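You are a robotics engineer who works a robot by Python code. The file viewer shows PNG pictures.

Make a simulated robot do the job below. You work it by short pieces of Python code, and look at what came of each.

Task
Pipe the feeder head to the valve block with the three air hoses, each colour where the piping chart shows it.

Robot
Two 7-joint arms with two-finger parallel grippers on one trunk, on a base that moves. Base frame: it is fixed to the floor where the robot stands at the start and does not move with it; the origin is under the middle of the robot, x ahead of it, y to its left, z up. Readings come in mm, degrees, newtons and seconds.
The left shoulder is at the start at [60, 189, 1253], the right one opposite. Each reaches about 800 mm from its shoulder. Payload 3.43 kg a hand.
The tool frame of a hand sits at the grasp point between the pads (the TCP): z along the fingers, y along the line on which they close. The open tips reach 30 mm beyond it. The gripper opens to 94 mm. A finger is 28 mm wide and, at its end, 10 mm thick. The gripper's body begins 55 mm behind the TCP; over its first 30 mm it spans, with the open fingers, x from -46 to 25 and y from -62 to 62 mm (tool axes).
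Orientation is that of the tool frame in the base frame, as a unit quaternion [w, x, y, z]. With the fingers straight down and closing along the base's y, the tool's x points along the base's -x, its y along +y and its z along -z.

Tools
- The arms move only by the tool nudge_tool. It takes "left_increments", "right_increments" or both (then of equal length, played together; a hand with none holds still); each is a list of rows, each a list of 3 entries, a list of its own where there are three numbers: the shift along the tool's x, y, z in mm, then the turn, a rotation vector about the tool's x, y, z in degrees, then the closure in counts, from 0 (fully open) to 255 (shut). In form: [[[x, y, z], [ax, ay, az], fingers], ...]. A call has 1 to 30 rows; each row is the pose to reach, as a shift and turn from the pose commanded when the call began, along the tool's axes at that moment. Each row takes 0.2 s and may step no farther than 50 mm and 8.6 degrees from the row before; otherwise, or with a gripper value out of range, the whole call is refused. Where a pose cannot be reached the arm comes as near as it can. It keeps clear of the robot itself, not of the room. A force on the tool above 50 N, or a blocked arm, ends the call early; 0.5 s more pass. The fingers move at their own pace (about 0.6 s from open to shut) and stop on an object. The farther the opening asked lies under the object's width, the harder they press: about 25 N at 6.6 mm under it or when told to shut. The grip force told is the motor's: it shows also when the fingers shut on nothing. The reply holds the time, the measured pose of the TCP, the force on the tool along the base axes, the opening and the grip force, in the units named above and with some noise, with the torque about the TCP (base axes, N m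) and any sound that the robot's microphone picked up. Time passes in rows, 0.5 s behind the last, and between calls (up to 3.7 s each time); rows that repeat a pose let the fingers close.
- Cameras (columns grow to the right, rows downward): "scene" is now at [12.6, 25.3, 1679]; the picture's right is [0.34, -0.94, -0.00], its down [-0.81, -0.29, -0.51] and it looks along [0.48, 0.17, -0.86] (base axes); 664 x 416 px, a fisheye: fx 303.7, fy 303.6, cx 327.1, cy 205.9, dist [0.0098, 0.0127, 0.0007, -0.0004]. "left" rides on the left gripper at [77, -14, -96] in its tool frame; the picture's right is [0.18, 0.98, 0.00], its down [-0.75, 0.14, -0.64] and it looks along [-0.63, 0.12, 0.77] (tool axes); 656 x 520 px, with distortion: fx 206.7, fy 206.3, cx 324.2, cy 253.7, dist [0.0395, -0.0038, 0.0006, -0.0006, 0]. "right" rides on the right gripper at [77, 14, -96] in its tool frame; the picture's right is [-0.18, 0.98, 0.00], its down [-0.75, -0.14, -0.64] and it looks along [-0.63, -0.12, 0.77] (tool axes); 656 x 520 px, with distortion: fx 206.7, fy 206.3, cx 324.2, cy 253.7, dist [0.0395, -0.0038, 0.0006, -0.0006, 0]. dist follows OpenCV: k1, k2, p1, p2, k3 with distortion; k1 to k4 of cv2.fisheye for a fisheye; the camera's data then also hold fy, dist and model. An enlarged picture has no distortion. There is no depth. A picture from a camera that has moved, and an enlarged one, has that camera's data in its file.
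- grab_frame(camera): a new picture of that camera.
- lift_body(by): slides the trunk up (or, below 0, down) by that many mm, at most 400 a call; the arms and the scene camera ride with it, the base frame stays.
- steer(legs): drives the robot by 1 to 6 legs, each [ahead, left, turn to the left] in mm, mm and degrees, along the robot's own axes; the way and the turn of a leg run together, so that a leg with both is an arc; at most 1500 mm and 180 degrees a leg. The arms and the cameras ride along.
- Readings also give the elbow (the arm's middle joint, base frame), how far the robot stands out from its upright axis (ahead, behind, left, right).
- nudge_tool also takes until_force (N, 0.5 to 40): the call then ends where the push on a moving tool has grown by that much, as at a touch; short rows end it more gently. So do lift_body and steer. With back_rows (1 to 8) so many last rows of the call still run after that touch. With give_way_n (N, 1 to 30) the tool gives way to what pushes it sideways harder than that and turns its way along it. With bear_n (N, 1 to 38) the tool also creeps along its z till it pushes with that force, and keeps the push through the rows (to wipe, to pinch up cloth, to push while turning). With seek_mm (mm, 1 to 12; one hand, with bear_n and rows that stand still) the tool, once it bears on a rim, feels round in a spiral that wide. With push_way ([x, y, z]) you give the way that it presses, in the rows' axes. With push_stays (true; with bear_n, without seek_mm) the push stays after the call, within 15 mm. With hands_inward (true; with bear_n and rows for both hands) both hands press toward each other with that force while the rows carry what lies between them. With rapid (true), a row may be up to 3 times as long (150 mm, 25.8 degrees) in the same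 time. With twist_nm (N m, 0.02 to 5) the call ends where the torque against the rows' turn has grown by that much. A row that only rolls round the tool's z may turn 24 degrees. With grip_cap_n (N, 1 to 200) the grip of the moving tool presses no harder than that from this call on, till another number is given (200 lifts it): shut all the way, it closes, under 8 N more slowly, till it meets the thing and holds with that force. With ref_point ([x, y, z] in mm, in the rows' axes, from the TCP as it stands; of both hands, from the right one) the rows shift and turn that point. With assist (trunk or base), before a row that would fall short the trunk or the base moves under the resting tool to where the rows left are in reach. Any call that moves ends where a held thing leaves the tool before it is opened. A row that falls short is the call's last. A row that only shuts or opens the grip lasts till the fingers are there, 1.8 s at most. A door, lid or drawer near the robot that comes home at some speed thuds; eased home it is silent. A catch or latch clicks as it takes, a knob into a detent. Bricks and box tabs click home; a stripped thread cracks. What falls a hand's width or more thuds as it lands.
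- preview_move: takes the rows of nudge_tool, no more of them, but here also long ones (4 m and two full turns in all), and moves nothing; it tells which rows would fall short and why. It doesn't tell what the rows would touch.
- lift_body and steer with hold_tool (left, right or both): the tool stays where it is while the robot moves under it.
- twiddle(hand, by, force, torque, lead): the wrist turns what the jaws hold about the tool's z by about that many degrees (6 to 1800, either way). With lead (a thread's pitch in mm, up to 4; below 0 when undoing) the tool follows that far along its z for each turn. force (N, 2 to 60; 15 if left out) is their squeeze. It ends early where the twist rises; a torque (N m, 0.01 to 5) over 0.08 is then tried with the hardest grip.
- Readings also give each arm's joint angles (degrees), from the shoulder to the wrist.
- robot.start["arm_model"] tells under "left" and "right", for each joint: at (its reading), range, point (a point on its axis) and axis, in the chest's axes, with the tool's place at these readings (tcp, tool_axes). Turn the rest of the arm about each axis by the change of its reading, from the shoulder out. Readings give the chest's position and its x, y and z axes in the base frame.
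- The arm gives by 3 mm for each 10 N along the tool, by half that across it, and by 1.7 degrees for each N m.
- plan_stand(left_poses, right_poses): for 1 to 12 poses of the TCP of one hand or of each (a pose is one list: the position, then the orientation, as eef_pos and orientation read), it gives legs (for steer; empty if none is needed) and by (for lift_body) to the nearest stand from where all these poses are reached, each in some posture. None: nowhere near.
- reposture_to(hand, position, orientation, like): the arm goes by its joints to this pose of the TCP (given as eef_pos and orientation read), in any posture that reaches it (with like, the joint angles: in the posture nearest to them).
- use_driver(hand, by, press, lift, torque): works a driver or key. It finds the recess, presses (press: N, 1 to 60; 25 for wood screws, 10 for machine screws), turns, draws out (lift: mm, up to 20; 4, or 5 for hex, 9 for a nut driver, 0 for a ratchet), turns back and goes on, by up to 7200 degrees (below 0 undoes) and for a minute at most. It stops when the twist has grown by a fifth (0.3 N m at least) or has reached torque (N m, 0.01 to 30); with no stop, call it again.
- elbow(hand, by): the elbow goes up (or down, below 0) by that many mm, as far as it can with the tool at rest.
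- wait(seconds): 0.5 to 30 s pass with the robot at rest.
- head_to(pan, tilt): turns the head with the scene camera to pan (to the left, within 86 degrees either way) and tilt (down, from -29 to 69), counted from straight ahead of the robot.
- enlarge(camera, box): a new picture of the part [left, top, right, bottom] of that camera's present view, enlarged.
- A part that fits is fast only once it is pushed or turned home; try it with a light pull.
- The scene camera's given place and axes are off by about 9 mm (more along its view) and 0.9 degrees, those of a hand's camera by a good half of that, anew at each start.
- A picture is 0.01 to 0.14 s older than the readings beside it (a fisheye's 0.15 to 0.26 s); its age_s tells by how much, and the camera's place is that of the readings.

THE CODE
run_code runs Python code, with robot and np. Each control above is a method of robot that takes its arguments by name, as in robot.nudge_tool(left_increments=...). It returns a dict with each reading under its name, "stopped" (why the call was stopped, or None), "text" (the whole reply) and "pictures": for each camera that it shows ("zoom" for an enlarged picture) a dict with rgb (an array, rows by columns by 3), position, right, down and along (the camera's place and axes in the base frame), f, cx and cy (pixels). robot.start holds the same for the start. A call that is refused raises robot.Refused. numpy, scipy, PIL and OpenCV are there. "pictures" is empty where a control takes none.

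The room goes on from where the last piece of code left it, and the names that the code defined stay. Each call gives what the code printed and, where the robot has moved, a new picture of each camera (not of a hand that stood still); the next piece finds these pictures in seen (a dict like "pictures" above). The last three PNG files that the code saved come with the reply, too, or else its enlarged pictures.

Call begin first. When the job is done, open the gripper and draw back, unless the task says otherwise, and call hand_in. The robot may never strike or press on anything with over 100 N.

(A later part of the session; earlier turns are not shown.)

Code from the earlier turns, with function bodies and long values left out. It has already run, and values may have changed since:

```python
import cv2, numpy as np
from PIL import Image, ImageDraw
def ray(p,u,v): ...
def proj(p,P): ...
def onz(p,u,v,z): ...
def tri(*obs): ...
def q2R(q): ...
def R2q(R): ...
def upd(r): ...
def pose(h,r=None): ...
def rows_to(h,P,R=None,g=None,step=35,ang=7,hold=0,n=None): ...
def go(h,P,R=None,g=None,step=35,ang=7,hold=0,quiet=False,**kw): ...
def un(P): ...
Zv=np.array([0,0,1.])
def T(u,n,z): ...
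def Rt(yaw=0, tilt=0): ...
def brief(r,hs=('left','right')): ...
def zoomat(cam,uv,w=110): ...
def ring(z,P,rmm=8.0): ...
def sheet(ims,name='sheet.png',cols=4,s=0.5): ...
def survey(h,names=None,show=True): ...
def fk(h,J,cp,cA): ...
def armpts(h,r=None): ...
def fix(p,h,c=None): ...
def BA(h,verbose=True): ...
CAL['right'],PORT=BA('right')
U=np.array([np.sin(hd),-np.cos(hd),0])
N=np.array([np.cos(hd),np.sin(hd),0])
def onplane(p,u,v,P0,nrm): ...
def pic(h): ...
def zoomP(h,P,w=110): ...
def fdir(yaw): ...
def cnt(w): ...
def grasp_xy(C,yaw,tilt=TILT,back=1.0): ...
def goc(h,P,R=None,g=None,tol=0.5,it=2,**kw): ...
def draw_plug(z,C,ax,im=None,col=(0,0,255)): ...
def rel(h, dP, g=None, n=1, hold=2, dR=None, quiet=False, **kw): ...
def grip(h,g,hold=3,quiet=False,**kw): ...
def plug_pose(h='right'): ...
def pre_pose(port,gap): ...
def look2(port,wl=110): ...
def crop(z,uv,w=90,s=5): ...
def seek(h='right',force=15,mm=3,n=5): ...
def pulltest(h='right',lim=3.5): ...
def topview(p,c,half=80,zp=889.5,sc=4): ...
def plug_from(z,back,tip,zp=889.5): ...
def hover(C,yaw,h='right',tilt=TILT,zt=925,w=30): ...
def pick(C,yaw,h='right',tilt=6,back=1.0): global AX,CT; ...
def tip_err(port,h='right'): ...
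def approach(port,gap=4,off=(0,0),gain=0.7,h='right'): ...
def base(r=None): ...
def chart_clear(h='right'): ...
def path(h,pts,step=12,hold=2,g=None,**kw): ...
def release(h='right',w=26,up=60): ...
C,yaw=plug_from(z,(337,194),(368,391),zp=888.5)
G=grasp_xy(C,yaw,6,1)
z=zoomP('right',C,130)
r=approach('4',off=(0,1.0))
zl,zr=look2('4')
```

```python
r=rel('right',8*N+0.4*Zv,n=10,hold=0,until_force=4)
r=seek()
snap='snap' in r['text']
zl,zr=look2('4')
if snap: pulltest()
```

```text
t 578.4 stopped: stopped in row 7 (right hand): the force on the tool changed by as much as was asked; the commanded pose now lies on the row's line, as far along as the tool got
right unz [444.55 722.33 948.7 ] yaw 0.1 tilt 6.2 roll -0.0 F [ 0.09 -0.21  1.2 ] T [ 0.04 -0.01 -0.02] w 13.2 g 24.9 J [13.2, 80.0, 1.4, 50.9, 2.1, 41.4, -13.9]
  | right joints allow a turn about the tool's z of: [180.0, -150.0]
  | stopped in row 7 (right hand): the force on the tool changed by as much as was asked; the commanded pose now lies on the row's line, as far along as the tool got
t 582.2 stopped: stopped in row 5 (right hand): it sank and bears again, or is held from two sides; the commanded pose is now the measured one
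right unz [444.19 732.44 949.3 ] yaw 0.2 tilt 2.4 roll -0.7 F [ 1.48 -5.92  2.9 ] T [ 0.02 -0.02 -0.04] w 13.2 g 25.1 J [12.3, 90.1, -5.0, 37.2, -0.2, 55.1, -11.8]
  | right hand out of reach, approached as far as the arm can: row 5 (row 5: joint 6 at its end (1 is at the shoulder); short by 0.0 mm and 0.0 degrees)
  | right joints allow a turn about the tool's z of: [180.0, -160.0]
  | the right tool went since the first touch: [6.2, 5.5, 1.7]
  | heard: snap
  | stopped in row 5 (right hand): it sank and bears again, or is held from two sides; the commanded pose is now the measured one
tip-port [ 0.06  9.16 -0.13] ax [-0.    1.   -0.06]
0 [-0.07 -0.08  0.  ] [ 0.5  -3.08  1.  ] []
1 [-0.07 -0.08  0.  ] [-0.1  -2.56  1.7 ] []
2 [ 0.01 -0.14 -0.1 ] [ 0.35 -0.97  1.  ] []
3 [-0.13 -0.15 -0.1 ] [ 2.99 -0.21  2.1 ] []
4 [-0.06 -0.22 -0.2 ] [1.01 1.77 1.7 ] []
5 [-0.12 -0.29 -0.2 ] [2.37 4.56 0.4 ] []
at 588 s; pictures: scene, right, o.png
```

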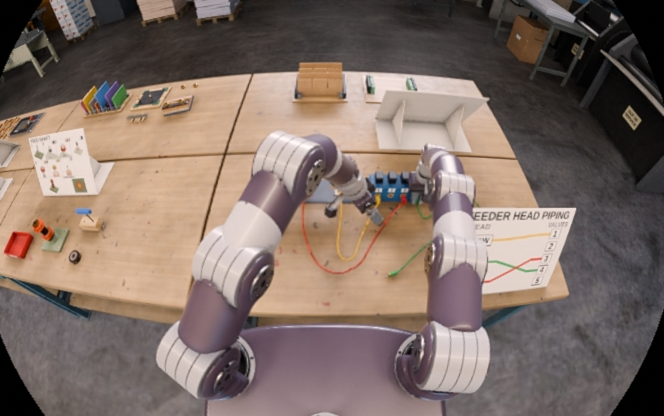

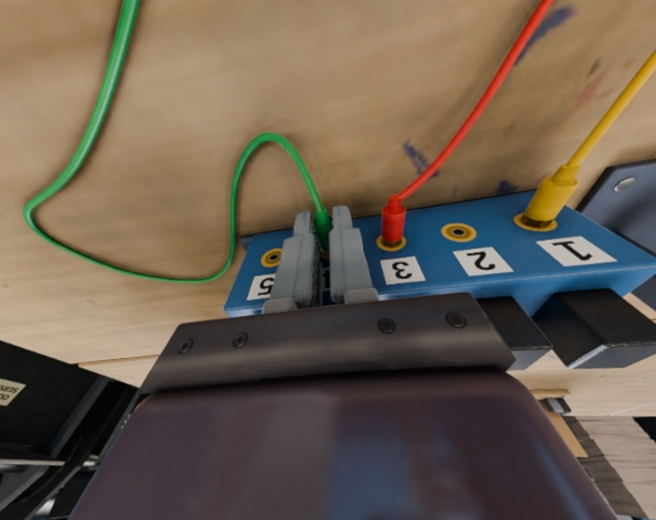

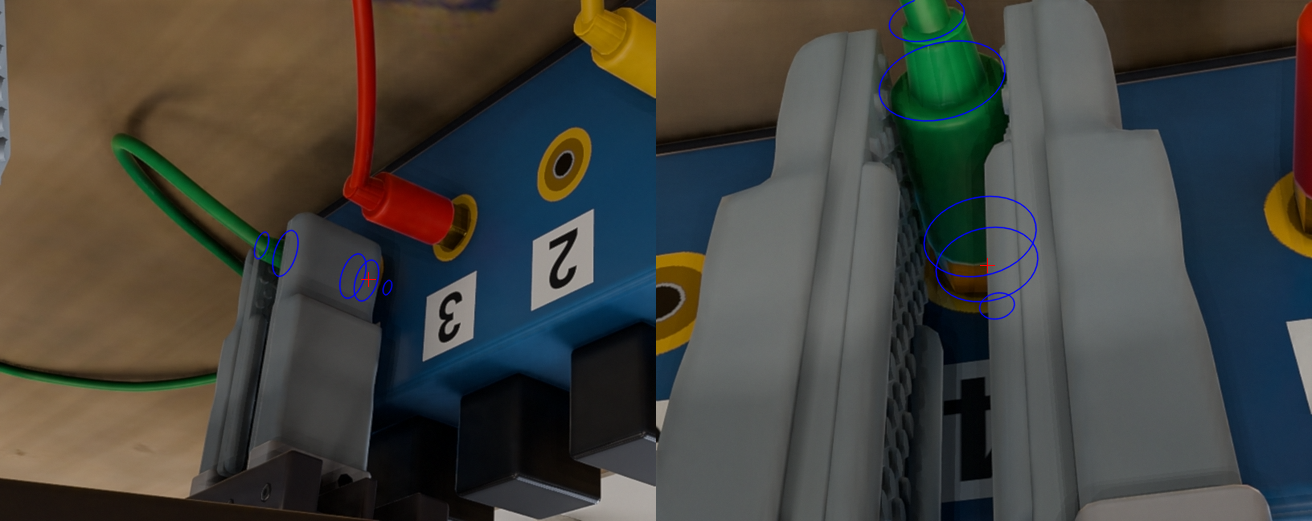

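```python
rel('right',1.0*N,quiet=True);grip('right',cnt(26),quiet=True)
r=rel('right',-4*N+20*Zv,n=4,hold=0,dR=2*U)
r=rel('right',T(-20,-25,55),n=4,hold=1,dR=2*U);chart_clear()
zl=zoomP('left',PORT['4']-15*N)
Image.fromarray(crop(zl,proj(zl,PORT['4']-15*N),200,3)).save('c.png')
r=go('left',T(60,600,1100),Rt(-50,20),quiet=True)
r=go('left',T(-180,450,1170),Rt(0,0),quiet=True)
r=go('right',T(320,640,1040),Rt(0,6),g=cnt(30),quiet=True)
r=go('right',T(270,560,1020),Rt(60,6),quiet=True);chart_clear()
r=go('right',T(300,490,990),Rt(108,6),step=20,hold=3);chart_clear()
z=zoomP('right',T(340,482,888.5),160);Image.fromarray(z['rgb']).save('o.png')
```

```text
t 591.2 stopped: None
right unz [444.57 728.15 968.7 ] yaw 0.0 tilt 4.7 roll -0.4 F [-0.17  1.34 -0.7 ] T [-0.01 -0.01 -0.06] w 26.0 g 0.1 J [12.7, 79.8, -0.3, 48.9, 0.7, 46.7, -12.5]
  | right joints allow a turn about the tool's z of: [180.0, -160.0]
t 592.6 stopped: None
right unz [ 423.51  704.05 1023.1 ] yaw 0.1 tilt 6.5 roll -0.6 F [ 0.11 -0.49 -0.3 ] T [0.01 0.02 0.01] w 26.0 g 0.0 J [11.1, 62.4, 5.4, 67.0, 0.7, 38.5, -11.1]
  | right joints allow a turn about the tool's z of: [180.0, -160.0]
centre-line distance to chart by link [390, 358, 285, 231, 161, 146, 146] cam 102
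centre-line distance to chart by link [391, 431, 395, 326, 214, 203, 204] cam 148
t 603.5 stopped: None
right unz [297.93 489.96 989.8 ] yaw 107.7 tilt 6.7 roll 0.3 F [-0.15  0.13 -0.6 ] T [-0.03  0.01 -0.01] w 30.3 g 0.0 J [-0.1, 29.7, 41.0, 97.4, 24.1, 15.4, -130.3]
  | right joints allow a turn about the tool's z of: [320.0, -50.0]
centre-line distance to chart by link [391, 438, 377, 297, 179, 175, 175] cam 98
at 604 s; pictures: scene, right, left, c.png, o.png
```

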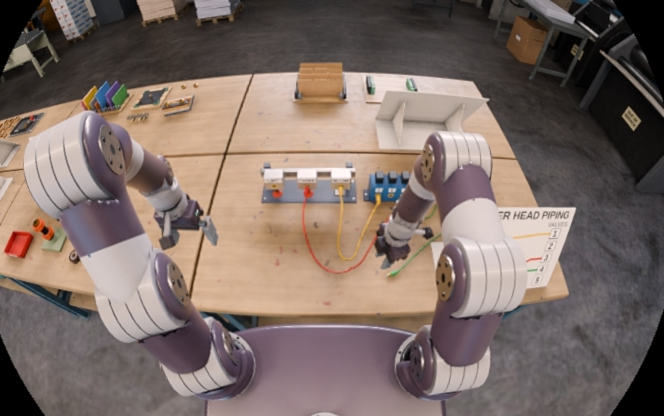

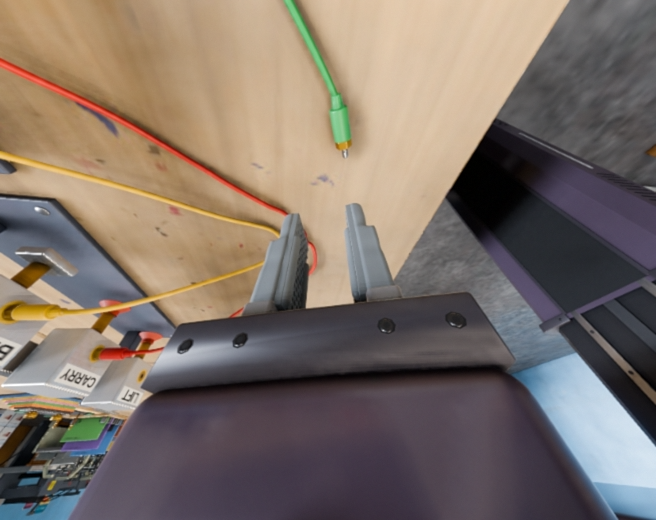

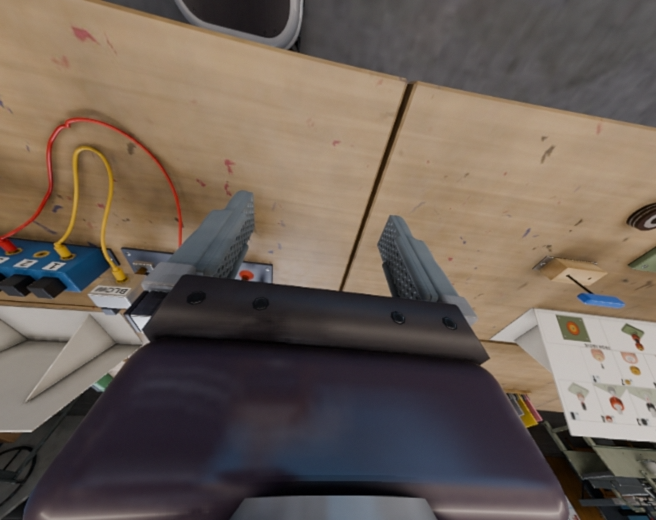

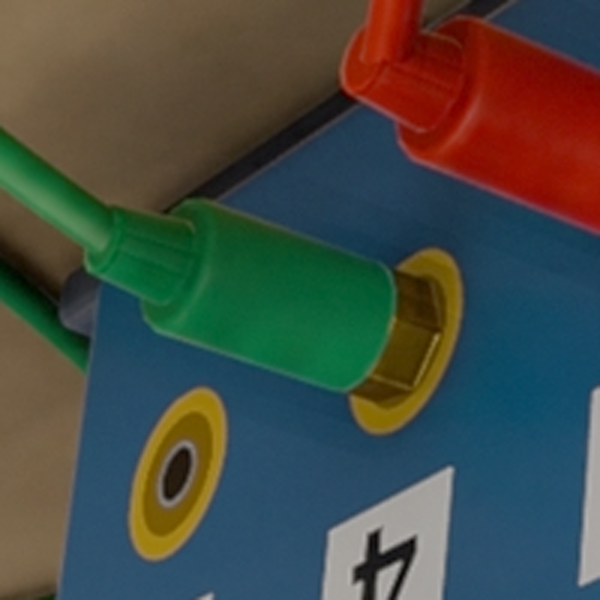

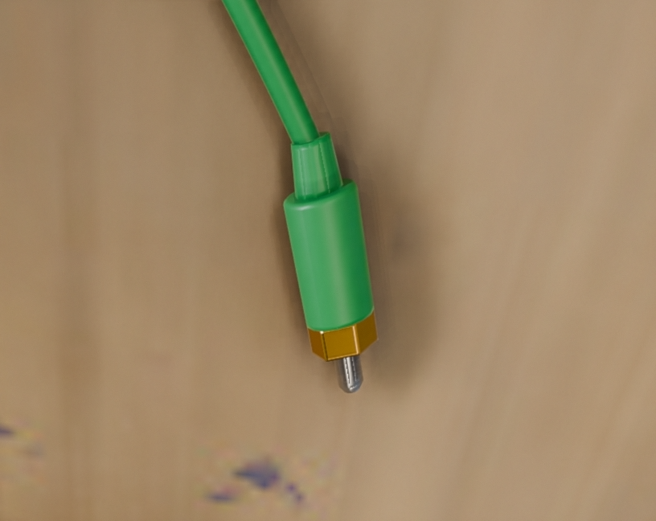

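```python
C,yaw=plug_from(z,(310,139),(351,390),zp=888.5)
G=grasp_xy(C,yaw,6,1);G[2]=926
r=go('right',G,Rt(yaw,6),g=cnt(28),step=6,hold=3,until_force=4);chart_clear()
z=zoomP('right',C,130);Image.fromarray(draw_plug(z,C,fdir(yaw))).save('o.png')
if not r['stopped']: r=pick(C,yaw);chart_clear()
```

```text
plug [339.94 482.03 888.5 ] yaw 110.4 L 44.3
t 607.4 stopped: None
right unz [344.2  484.08 924.9 ] yaw 110.3 tilt 6.0 roll -0.1 F [ 0.21 -0.98 -0.1 ] T [ 0.01  0.06 -0.02] w 28.1 g 0.0 J [7.6, 36.6, 50.9, 85.2, 29.0, 11.3, -145.8]
  | right joints allow a turn about the tool's z of: [360.0, -40.0]
centre-line distance to chart by link [391, 427, 310, 226, 129, 126, 127] cam 57
t 610.0 stopped: stopped in row 6 (right hand): the force on the tool changed by as much as was asked; the commanded pose now lies on the row's line, as far along as the tool got
right unz [343.75 483.55 911.  ] yaw 110.3 tilt 6.0 roll -0.1 F [ 1.21 -1.05 -0.4 ] T [0.01 0.02 0.03] w 28.1 g 0.0 J [7.6, 38.2, 52.7, 82.4, 30.5, 10.8, -147.3]
  | right joints allow a turn about the tool's z of: [360.0, -40.0]
  | stopped in row 6 (right hand): the force on the tool changed by as much as was asked; the commanded pose now lies on the row's line, as far along as the tool got
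t 612.5 stopped: None
right unz [342.82 484.62 911.5 ] yaw 110.3 tilt 5.9 roll -0.0 F [-0.26 -1.37 -0.5 ] T [-0.    0.01  0.03] w 13.3 g 25.2 J [7.5, 38.7, 51.9, 82.7, 29.8, 10.8, -146.5]
  | right joints allow a turn about the tool's z of: [360.0, -40.0]
CT [-1.21  1.44 23.25]
t 614.0 stopped: None
right unz [342.61 482.55 924.1 ] yaw 110.3 tilt 5.9 roll -0.0 F [ 0.48 -0.82 -0.4 ] T [-0.01 -0.03 -0.01] w 13.3 g 24.4 J [7.6, 36.9, 50.9, 85.0, 28.4, 11.3, -145.2]
  | right joints allow a turn about the tool's z of: [360.0, -40.0]
centre-line distance to chart by link [391, 426, 309, 225, 128, 126, 127] cam 58
at 614 s; pictures: scene, right, o.png, p.png
```

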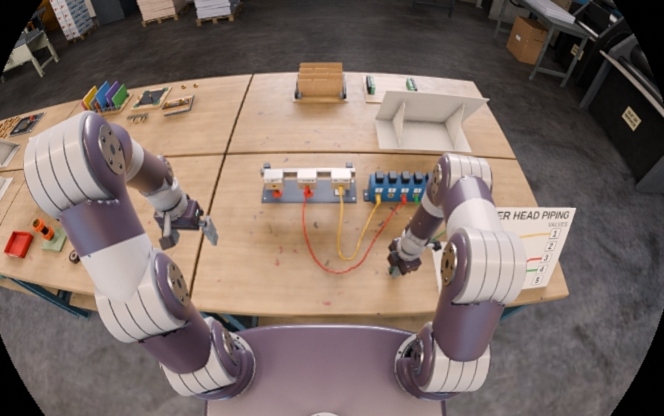

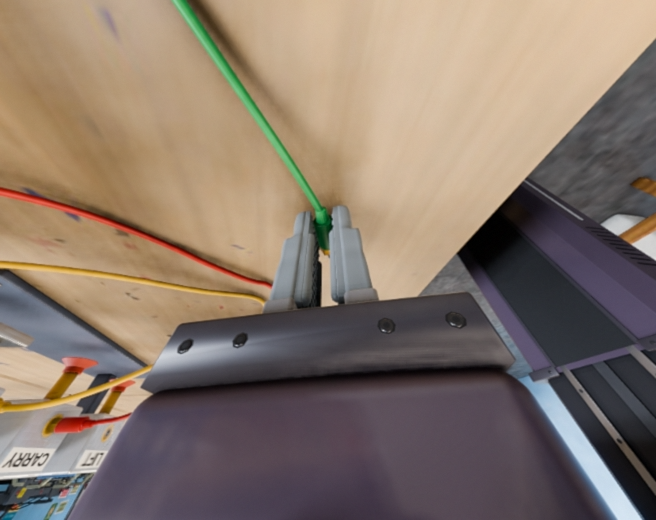

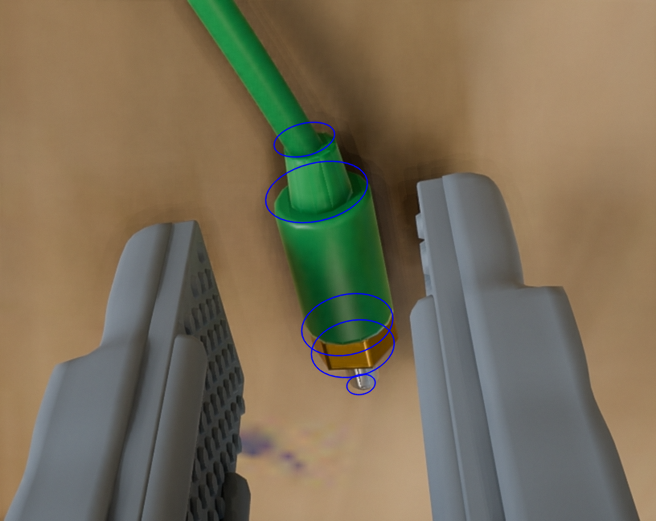

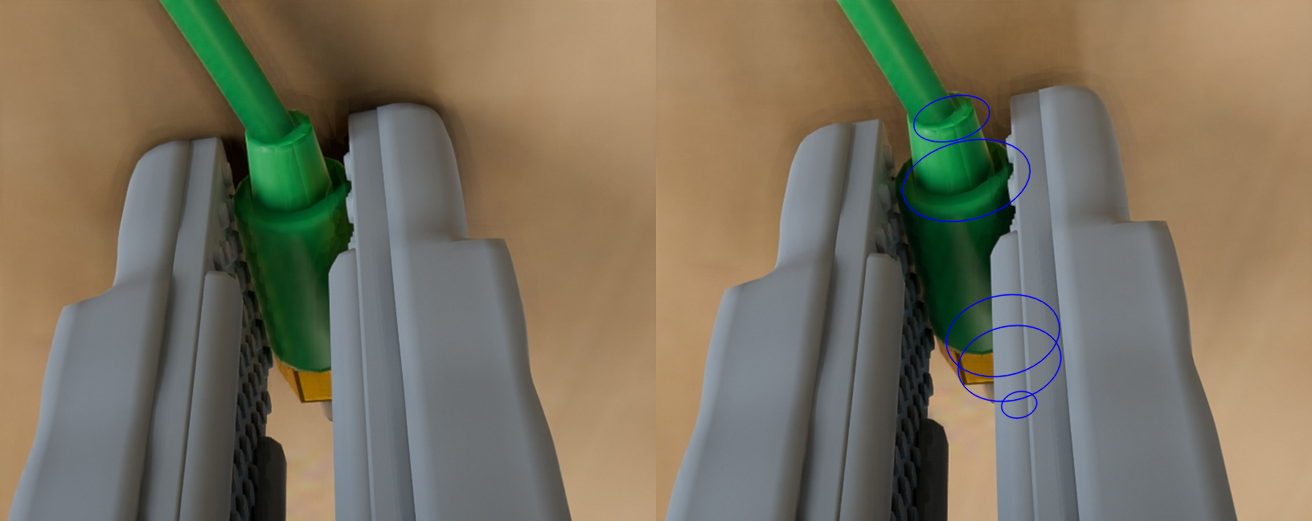

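```python
r=go('right',T(270,445,965),Rt(100,6),step=8,ang=3,quiet=True,until_force=3)
r=go('right',T(110,430,985),Rt(70,6),step=8,ang=3,hold=2,until_force=3)
a=zoomat('scene',(390,235),200)
```

```text
t 625.8 stopped: None
right unz [111.81 431.3  986.6 ] yaw 70.0 tilt 5.7 roll 0.2 F [-0.36  0.05 -0.4 ] T [ 0.01  0.03 -0.01] w 13.3 g 24.9 J [-36.8, 37.2, 27.9, 108.2, 60.0, 3.6, -92.4]
  | right joints allow a turn about the tool's z of: [340.0, -120.0]
at 626 s; pictures: scene, right, 701_zoom.png
```

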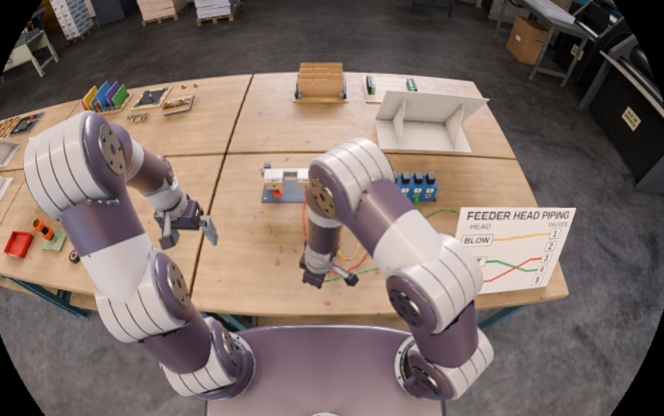

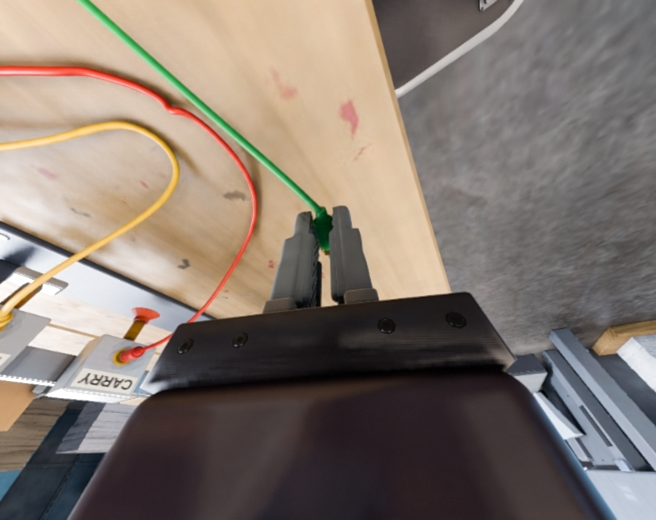

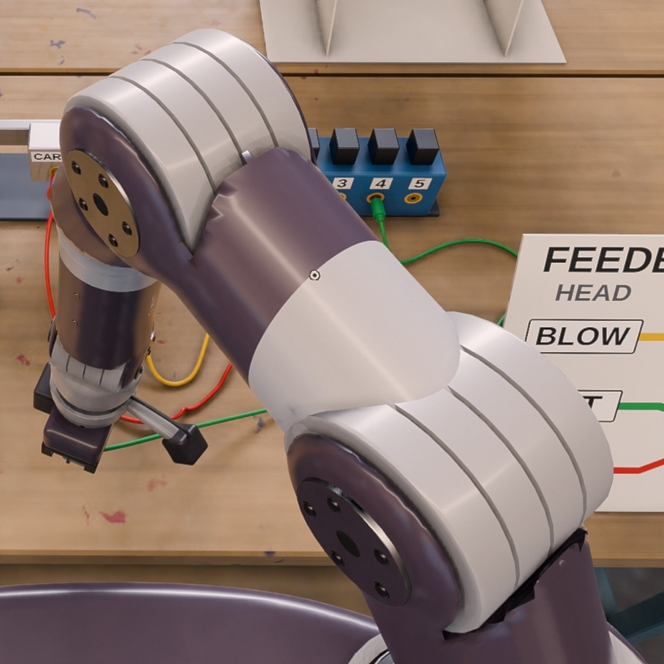

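```python
r=go('right',T(110,450,1000),Rt(60,6),step=8,quiet=True)
r=upd(robot.steer(legs=[[0,170,0]],until_force=3));print(base(),r['stopped'])
r=upd(robot.steer(legs=[[0,150,0]],hold_tool='right'));print(base(),r['stopped']);brief(r)
r=upd(robot.head_to(pan=-25,tilt=55))
```

```text
(np.float64(-31.204908922914548), np.float64(107.59973819258394), 0.9399999999999977) None
(np.float64(-184.49756596113676), np.float64(103.08185172190102), 0.8399999999999963) None
t 634.1 stopped: None
left unz [-497.5  445.9 1172. ] yaw -0.2 tilt -0.3 roll -0.0 F [-0.21 -0.09 -0.8 ] T [-0.03 -0.03 -0.01] w 94.0 g 0.0 J [23.1, 18.1, 0.8, 127.5, -0.1, 33.8, -23.9]
right unz [-59.55 446.71 999.5 ] yaw 60.2 tilt 6.1 roll -0.4 F [-0.87  0.22 -0.4 ] T [ 0.01 -0.02  0.  ] w 13.3 g 24.5 J [-9.4, 15.0, 55.5, 101.8, 52.9, 5.5, -102.9]
at 635 s; pictures: scene, right, left
```

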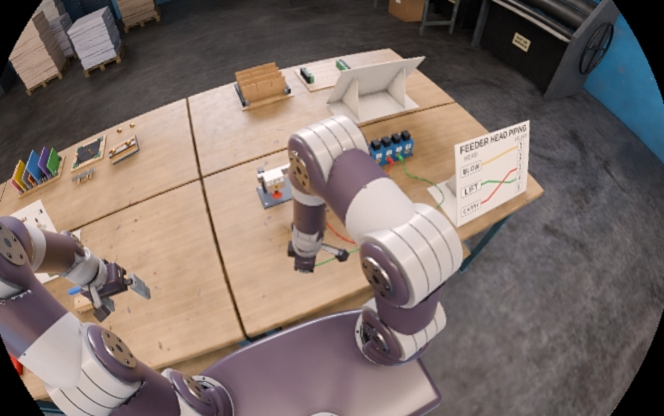

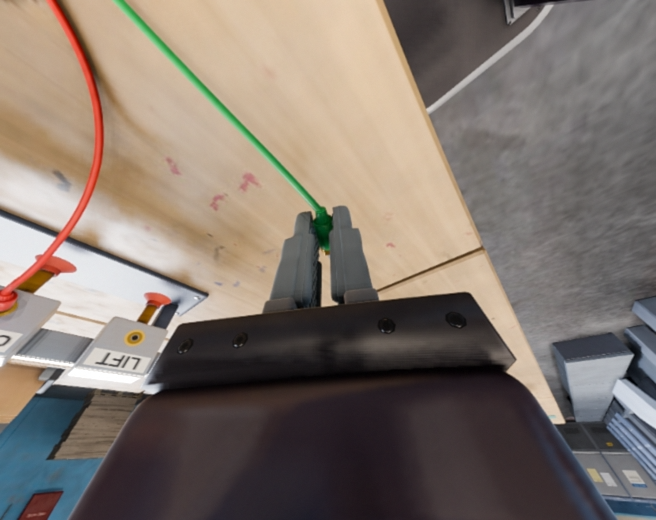

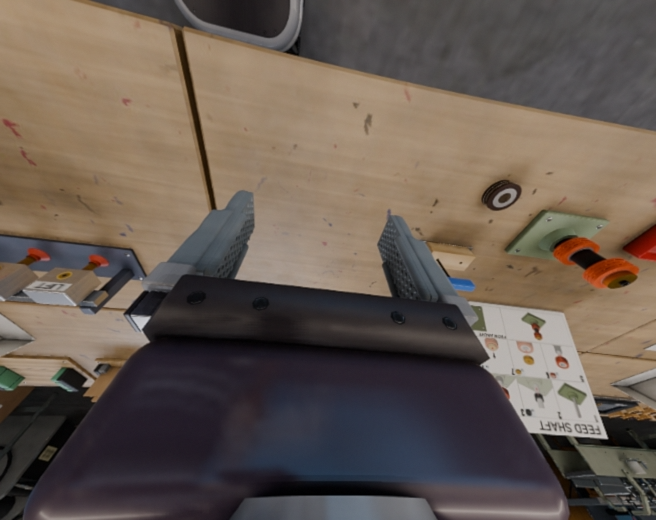

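```python
r=go('right',T(-130,480,1000),Rt(35,6),step=8,ang=3,quiet=True,until_force=3)
r=go('right',T(-60,640,1000),Rt(0,6),step=10,ang=3,quiet=True,until_force=3)
P,R=pre_pose('LIFT',25)
print(robot.preview_move(right_increments=rows_to('right',P+37*N,Rt(0,2.5)))['text'])
r=go('right',P,R,step=8,hold=2)
r=go('left',T(-330,600,1110),Rt(-50,25),quiet=True)
r=go('left',T(-235,675,1040),Rt(-70,30),hold=4,quiet=True)
r=upd(robot.head_to(pan=-10,tilt=55))
zl,zr=look2('LIFT')
```

```text
every row is in reach
t 649.2 stopped: None
right unz [-38.95 696.97 992.3 ] yaw 0.1 tilt 6.0 roll -0.0 F [-0.36  0.05 -0.2 ] T [ 0.01 -0.01  0.01] w 13.3 g 24.7 J [-4.5, 77.7, -19.3, 80.9, -0.9, 34.5, 5.8]
  | right joints allow a turn about the tool's z of: [160.0, -170.0]
tip-port [  0.2  -25.53  -1.49] ax [-0.01  1.    0.  ]
at 654 s; pictures: scene, right, left, o.png
```

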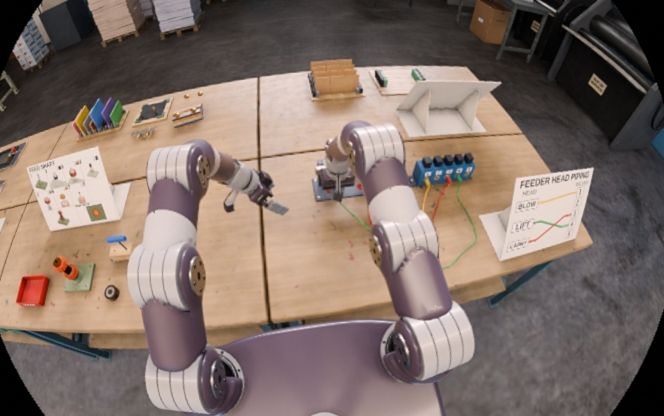

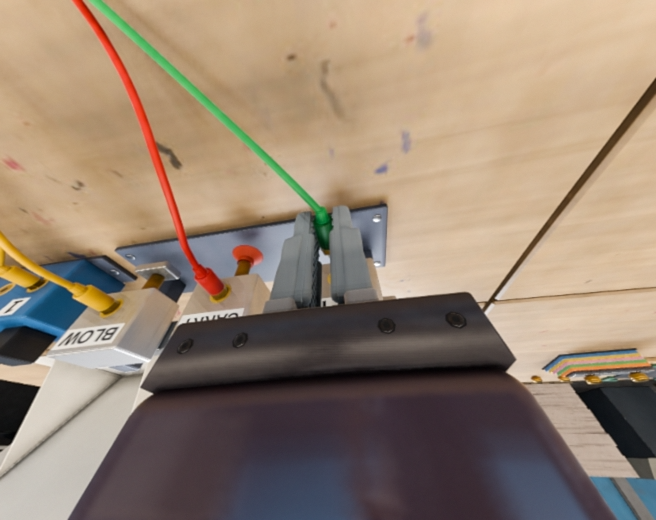

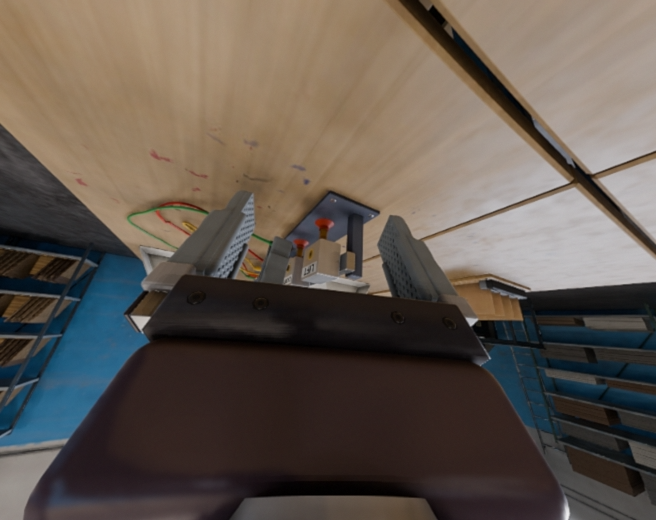

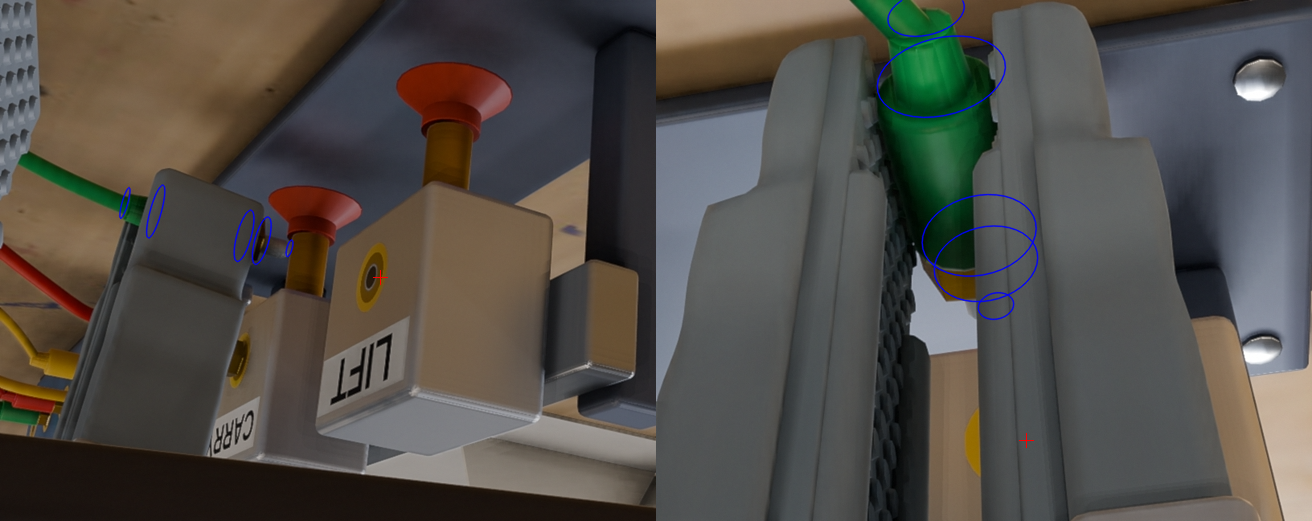

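```python
r=approach('LIFT',off=(0,0.6))
zl,zr=look2('LIFT');Image.fromarray(crop(zl,proj(zl,PORT['LIFT']-5*N),110)).save('c.png')
```

```text
t 655.8 stopped: None
right unz [-38.99 719.65 995.2 ] yaw 0.3 tilt 6.0 roll 0.1 F [ 0.06 -0.85 -0.6 ] T [-0.01  0.02 -0.01] w 13.3 g 25.2 J [-4.3, 81.4, -20.1, 72.5, -0.8, 40.1, 5.4]
  | right joints allow a turn about the tool's z of: [160.0, -170.0]
tip-port [ 0.09 -2.92  1.11] ax [-0.01  1.    0.  ]
at 656 s; pictures: scene, right, o.png, c.png
```

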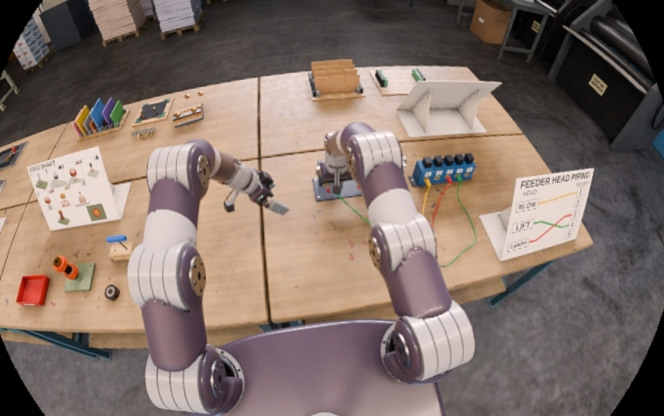

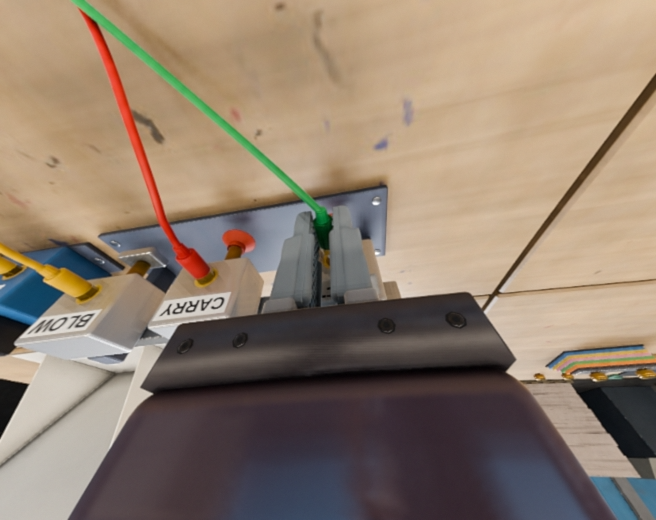

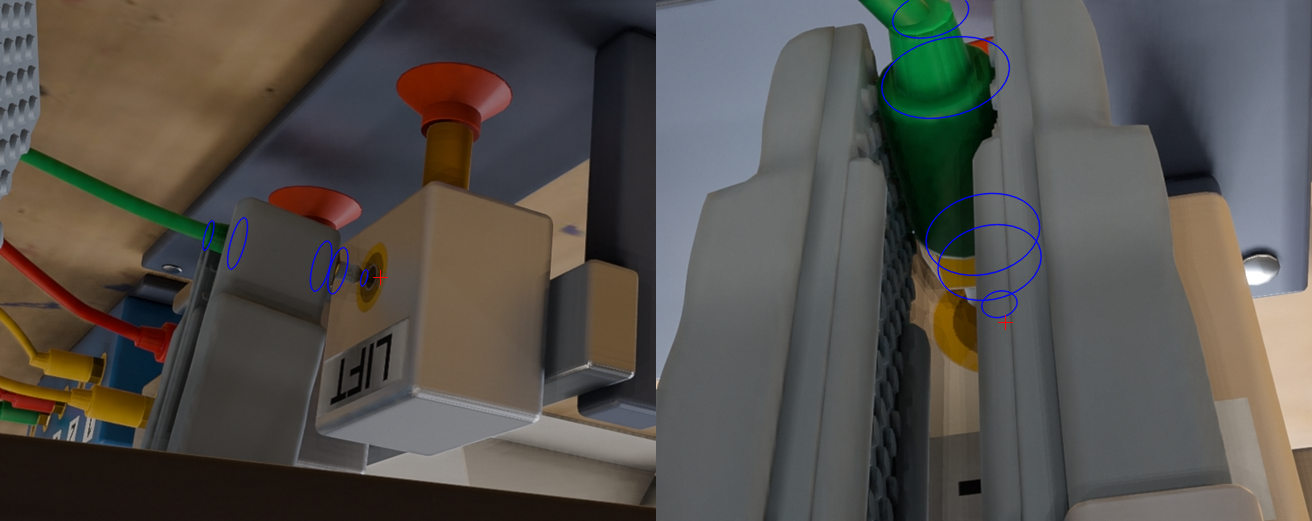

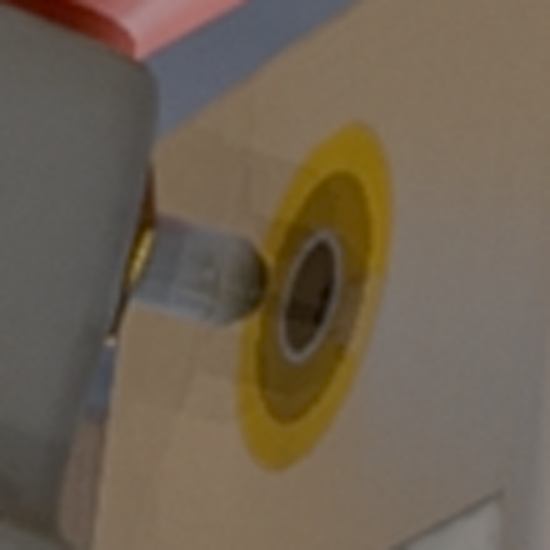

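```python
r=rel('right',8*N,n=10,hold=0,until_force=4)
r=seek()
snap='snap' in r['text']
zl,zr=look2('LIFT')
if snap: pulltest()
```

```text
t 657.4 stopped: stopped in row 5 (right hand): the force on the tool changed by as much as was asked; the commanded pose now lies on the row's line, as far along as the tool got
right unz [-40.65 721.1  995.5 ] yaw 0.5 tilt 6.1 roll 0.2 F [-1.61 -0.33 -0.3 ] T [0.02 0.05 0.04] w 13.3 g 25.1 J [-4.4, 82.0, -20.2, 71.3, -0.7, 40.8, 5.3]
  | right joints allow a turn about the tool's z of: [160.0, -170.0]
  | stopped in row 5 (right hand): the force on the tool changed by as much as was asked; the commanded pose now lies on the row's line, as far along as the tool got
t 668.2 stopped: stopped in row 5 (right hand): it sank and bears again, or is held from two sides; the commanded pose is now the measured one
right unz [-43.88 731.71 996.3 ] yaw -2.0 tilt 4.2 roll -5.6 F [-2.7  -1.89 -1.  ] T [-0.    0.06  0.07] w 13.3 g 24.9 J [-6.8, 85.8, -19.5, 61.0, -8.3, 49.6, 14.5]
  | right joints allow a turn about the tool's z of: [150.0, -180.0]
  | the right tool went since the first touch: [2.6, 7.2, 0.7]
  | heard: snap
  | stopped in row 5 (right hand): it sank and bears again, or is held from two sides; the commanded pose is now the measured one
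tip-port [-1.2   8.3   1.37] ax [ 0.04  1.   -0.03]
0 [ 0.01 -0.14  0.  ] [-1.64  1.16 -0.9 ] []
1 [ 0.01 -0.14  0.  ] [-1.92  2.06 -0.4 ] []
2 [ 0.01 -0.14 -0.1 ] [-2.11  2.76 -0.4 ] []
3 [ 0.02 -0.28 -0.2 ] [-0.7   5.91 -0.5 ] []
at 672 s; pictures: scene, right, o.png
```

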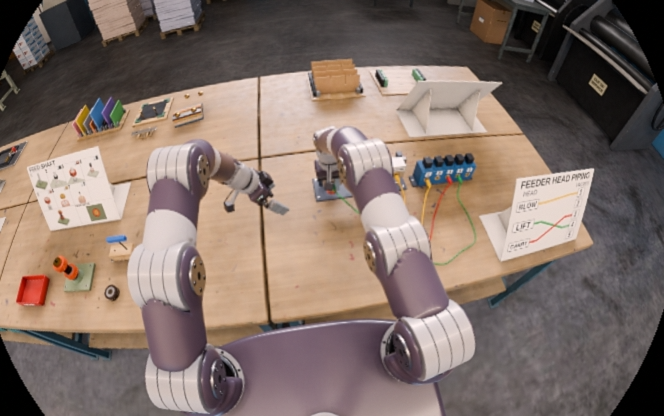

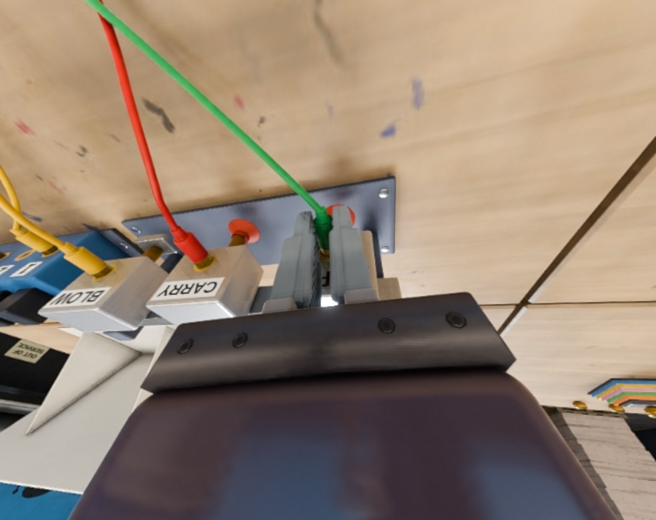

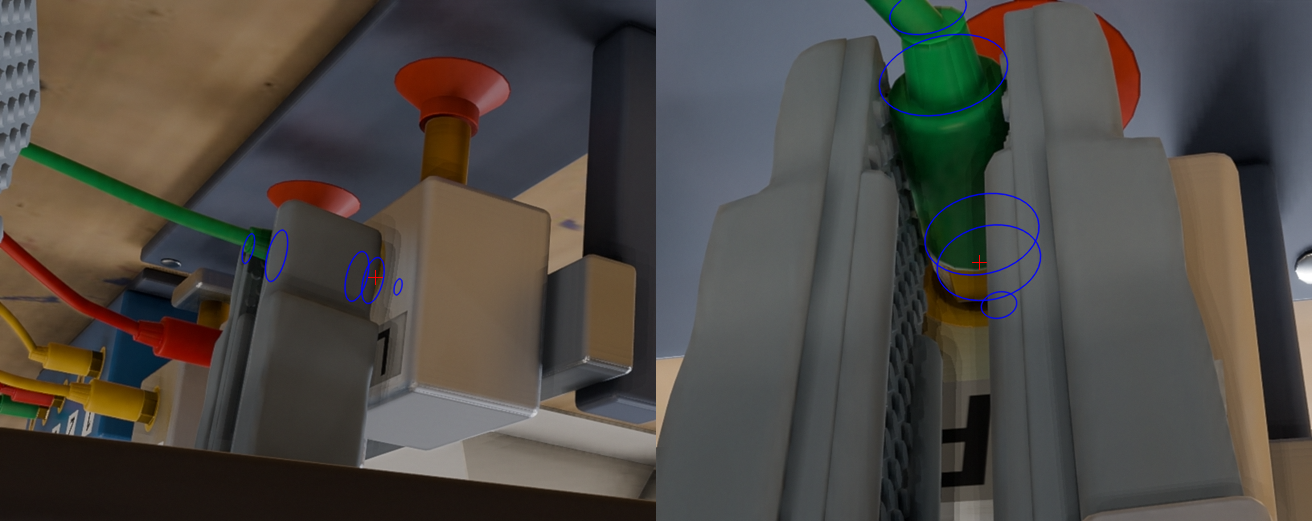

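```python
rel('right',1.4*N,quiet=True);grip('right',cnt(26),quiet=True)
r=rel('right',-4*N+20*Zv-2*U,n=4,hold=0,dR=2*U,quiet=True)
r=rel('right',T(0,-35,55),n=4,hold=1,dR=2*U)
r=go('right',T(20,520,1160),Rt(0,6),g=0,quiet=True)
r=go('left',T(-190,660,1030),Rt(-65,30),hold=3,quiet=True)
ims=[]
for n in ['LIFT','CARRY','BLOW']:
    z=zoomP('left',PORT[n]-15*N);w={'LIFT':300,'CARRY':200,'BLOW':150}[n]
    ims.append(cv2.resize(crop(z,proj(z,PORT[n]-15*N),w,2),(450,450))[::-1,::-1])
Image.fromarray(np.hstack(ims)).save('c.png')
```

```text
t 676.5 stopped: None
right unz [ -45.94  691.66 1070.1 ] yaw -2.2 tilt 8.3 roll -5.6 F [0.6  0.54 0.2 ] T [ 0.03 -0.03  0.  ] w 26.1 g 0.1 J [-7.9, 65.4, -17.8, 87.4, -11.5, 38.3, 19.0]
  | right joints allow a turn about the tool's z of: [150.0, -190.0]
at 680 s; pictures: scene, right, left, c.png
```

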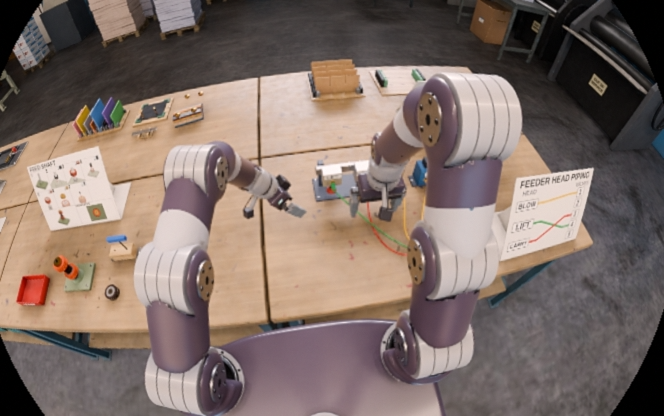

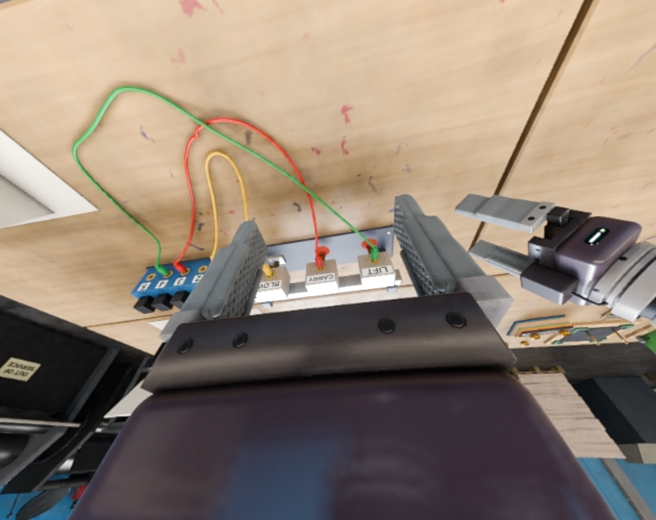

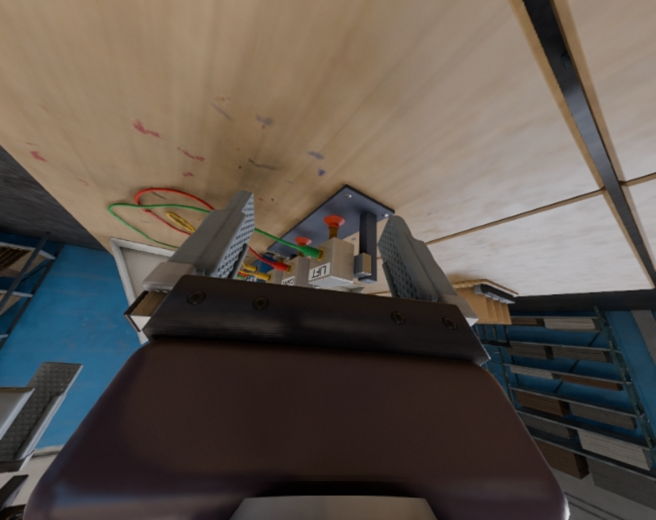

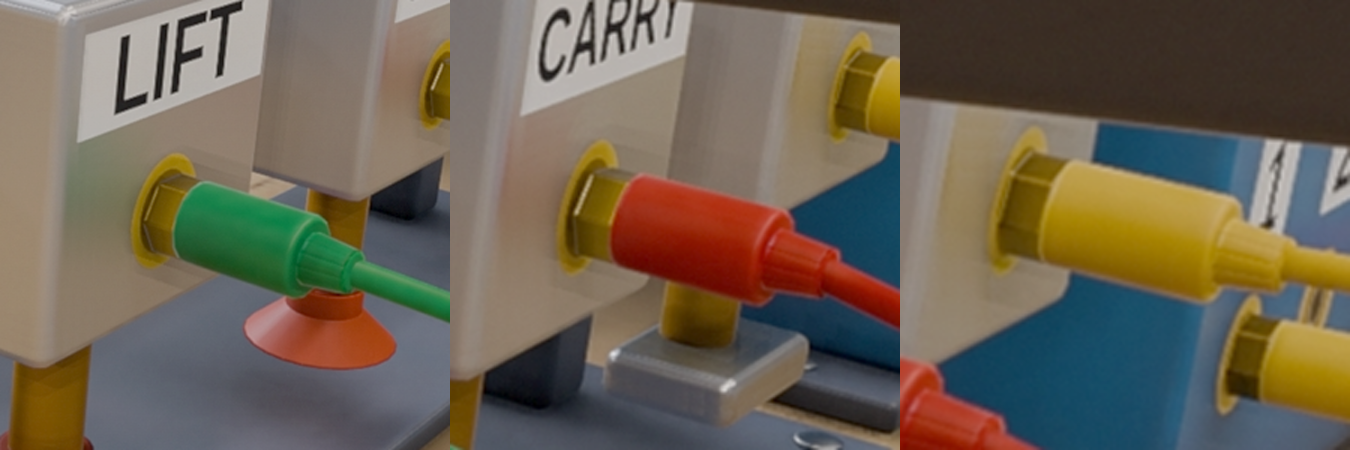

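```python
r=go('left',T(-300,560,1130),Rt(-30,15),quiet=True)
r=go('left',T(-440,420,1180),Rt(0,0),quiet=True)
r=go('right',T(190,600,1120),Rt(-45,20),hold=3)
z=zoomP('right',PORT['3']-20*N,130);Image.fromarray(z['rgb'][::-1,::-1]).save('a.png')
r=go('right',T(130,480,1200),Rt(-15,5),hold=3,quiet=True)
p=pic('right');Image.fromarray(topview(p,(250,600),half=330,zp=883,sc=1.3)).save('b.png')
r=go('right',T(40,400,1200),Rt(0,0),hold=1,quiet=True)
r=upd(robot.steer(legs=[[-150,0,0]]));print(base(),r['stopped'])
r=upd(robot.head_to(pan=-25,tilt=45))
r=upd(robot.wait(seconds=3));brief(r)
```

```text
t 685.8 stopped: None
right unz [ 189.9   601.21 1120.3 ] yaw -44.9 tilt 19.8 roll 0.1 F [ 0.58 -0.24 -0.1 ] T [-0.01 -0.    0.04] w 93.6 g 0.1 J [19.8, 44.0, -9.7, 112.1, -28.6, 17.7, 51.9]
  | right joints allow a turn about the tool's z of: [120.0, -220.0]
(np.float64(-177.64230270349037), np.float64(-44.16211374245464), 0.4399999999999977) None
t 694.9 stopped: None
left unz [-436.22  272.73 1180.7 ] yaw -0.3 tilt 0.1 roll -0.1 F [-0.56 -1.1   0.  ] T [-0.02  0.01  0.02] w 94.0 g 0.1 J [14.3, 10.5, 0.9, 136.0, 0.3, 32.6, -15.5]
right unz [  42.61  249.84 1197.7 ] yaw -0.2 tilt -0.1 roll 0.1 F [ 0.38 -0.33 -0.6 ] T [ 0.02 -0.01  0.  ] w 93.6 g 0.1 J [8.7, 7.8, -8.1, 146.1, 0.1, 34.3, -8.0]
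at 695 s; pictures: scene, right, left, a.png, b.png
```

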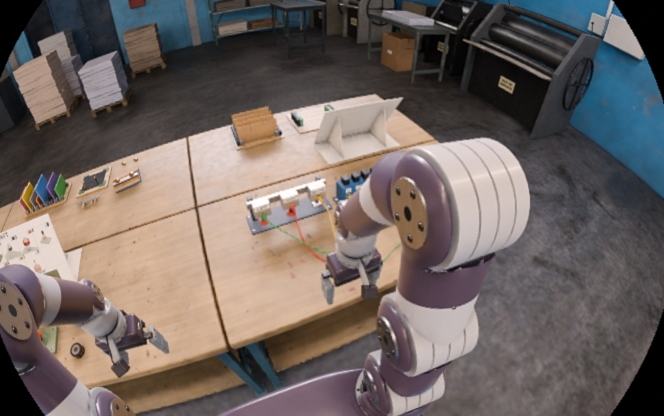

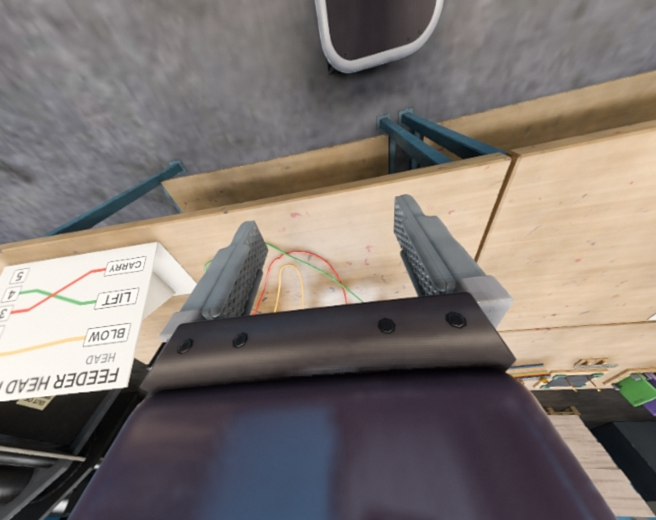

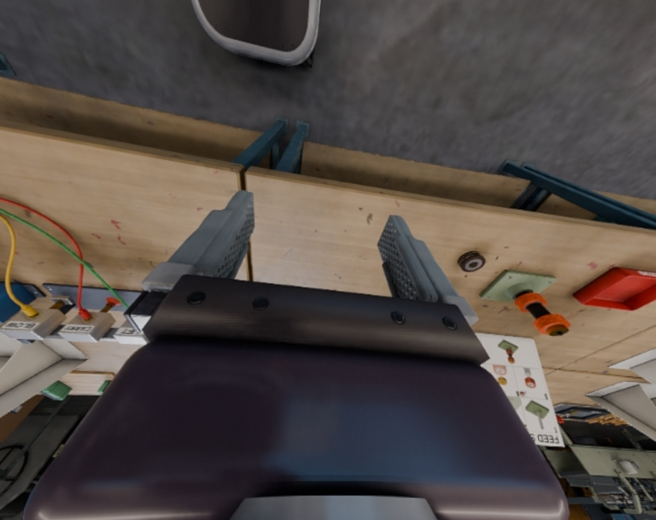

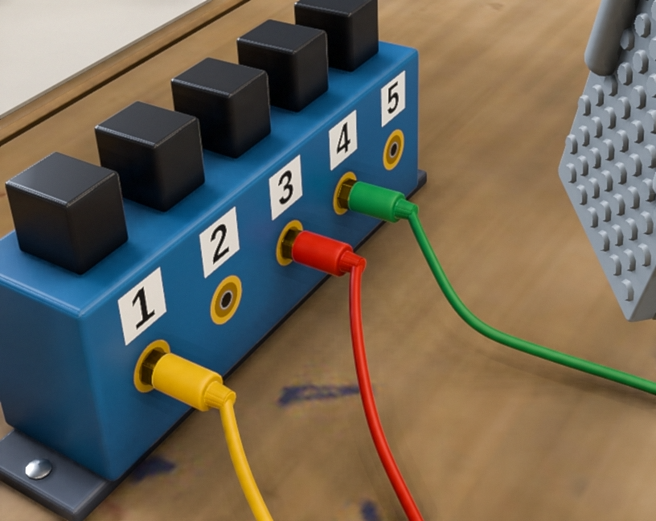

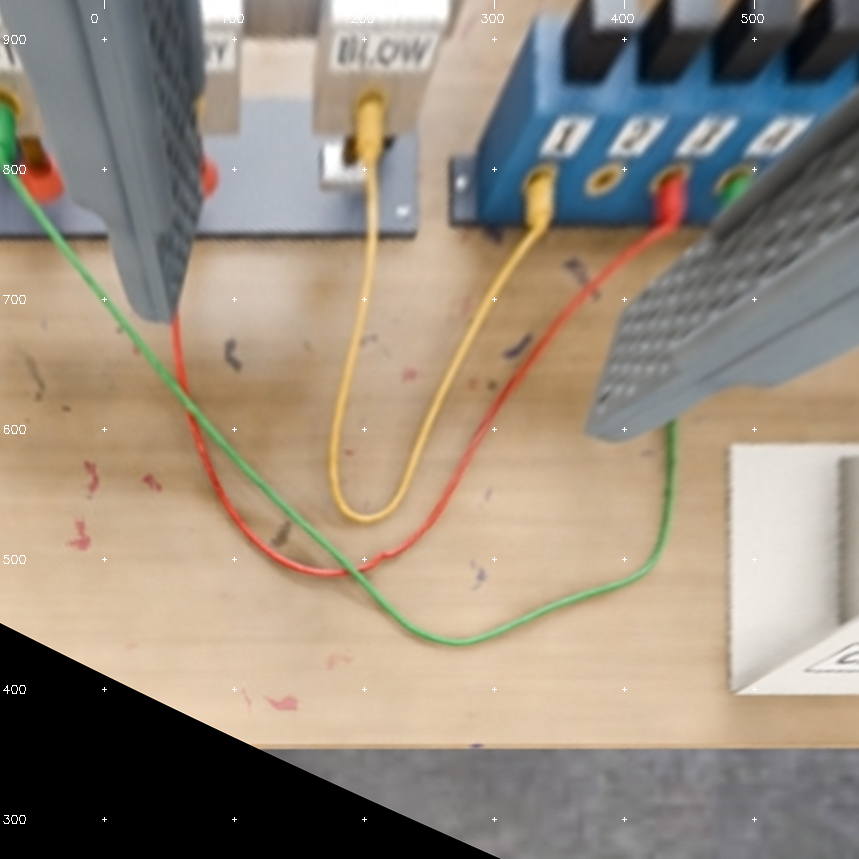

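Request:
hand_in()

```text
Handed in.
```

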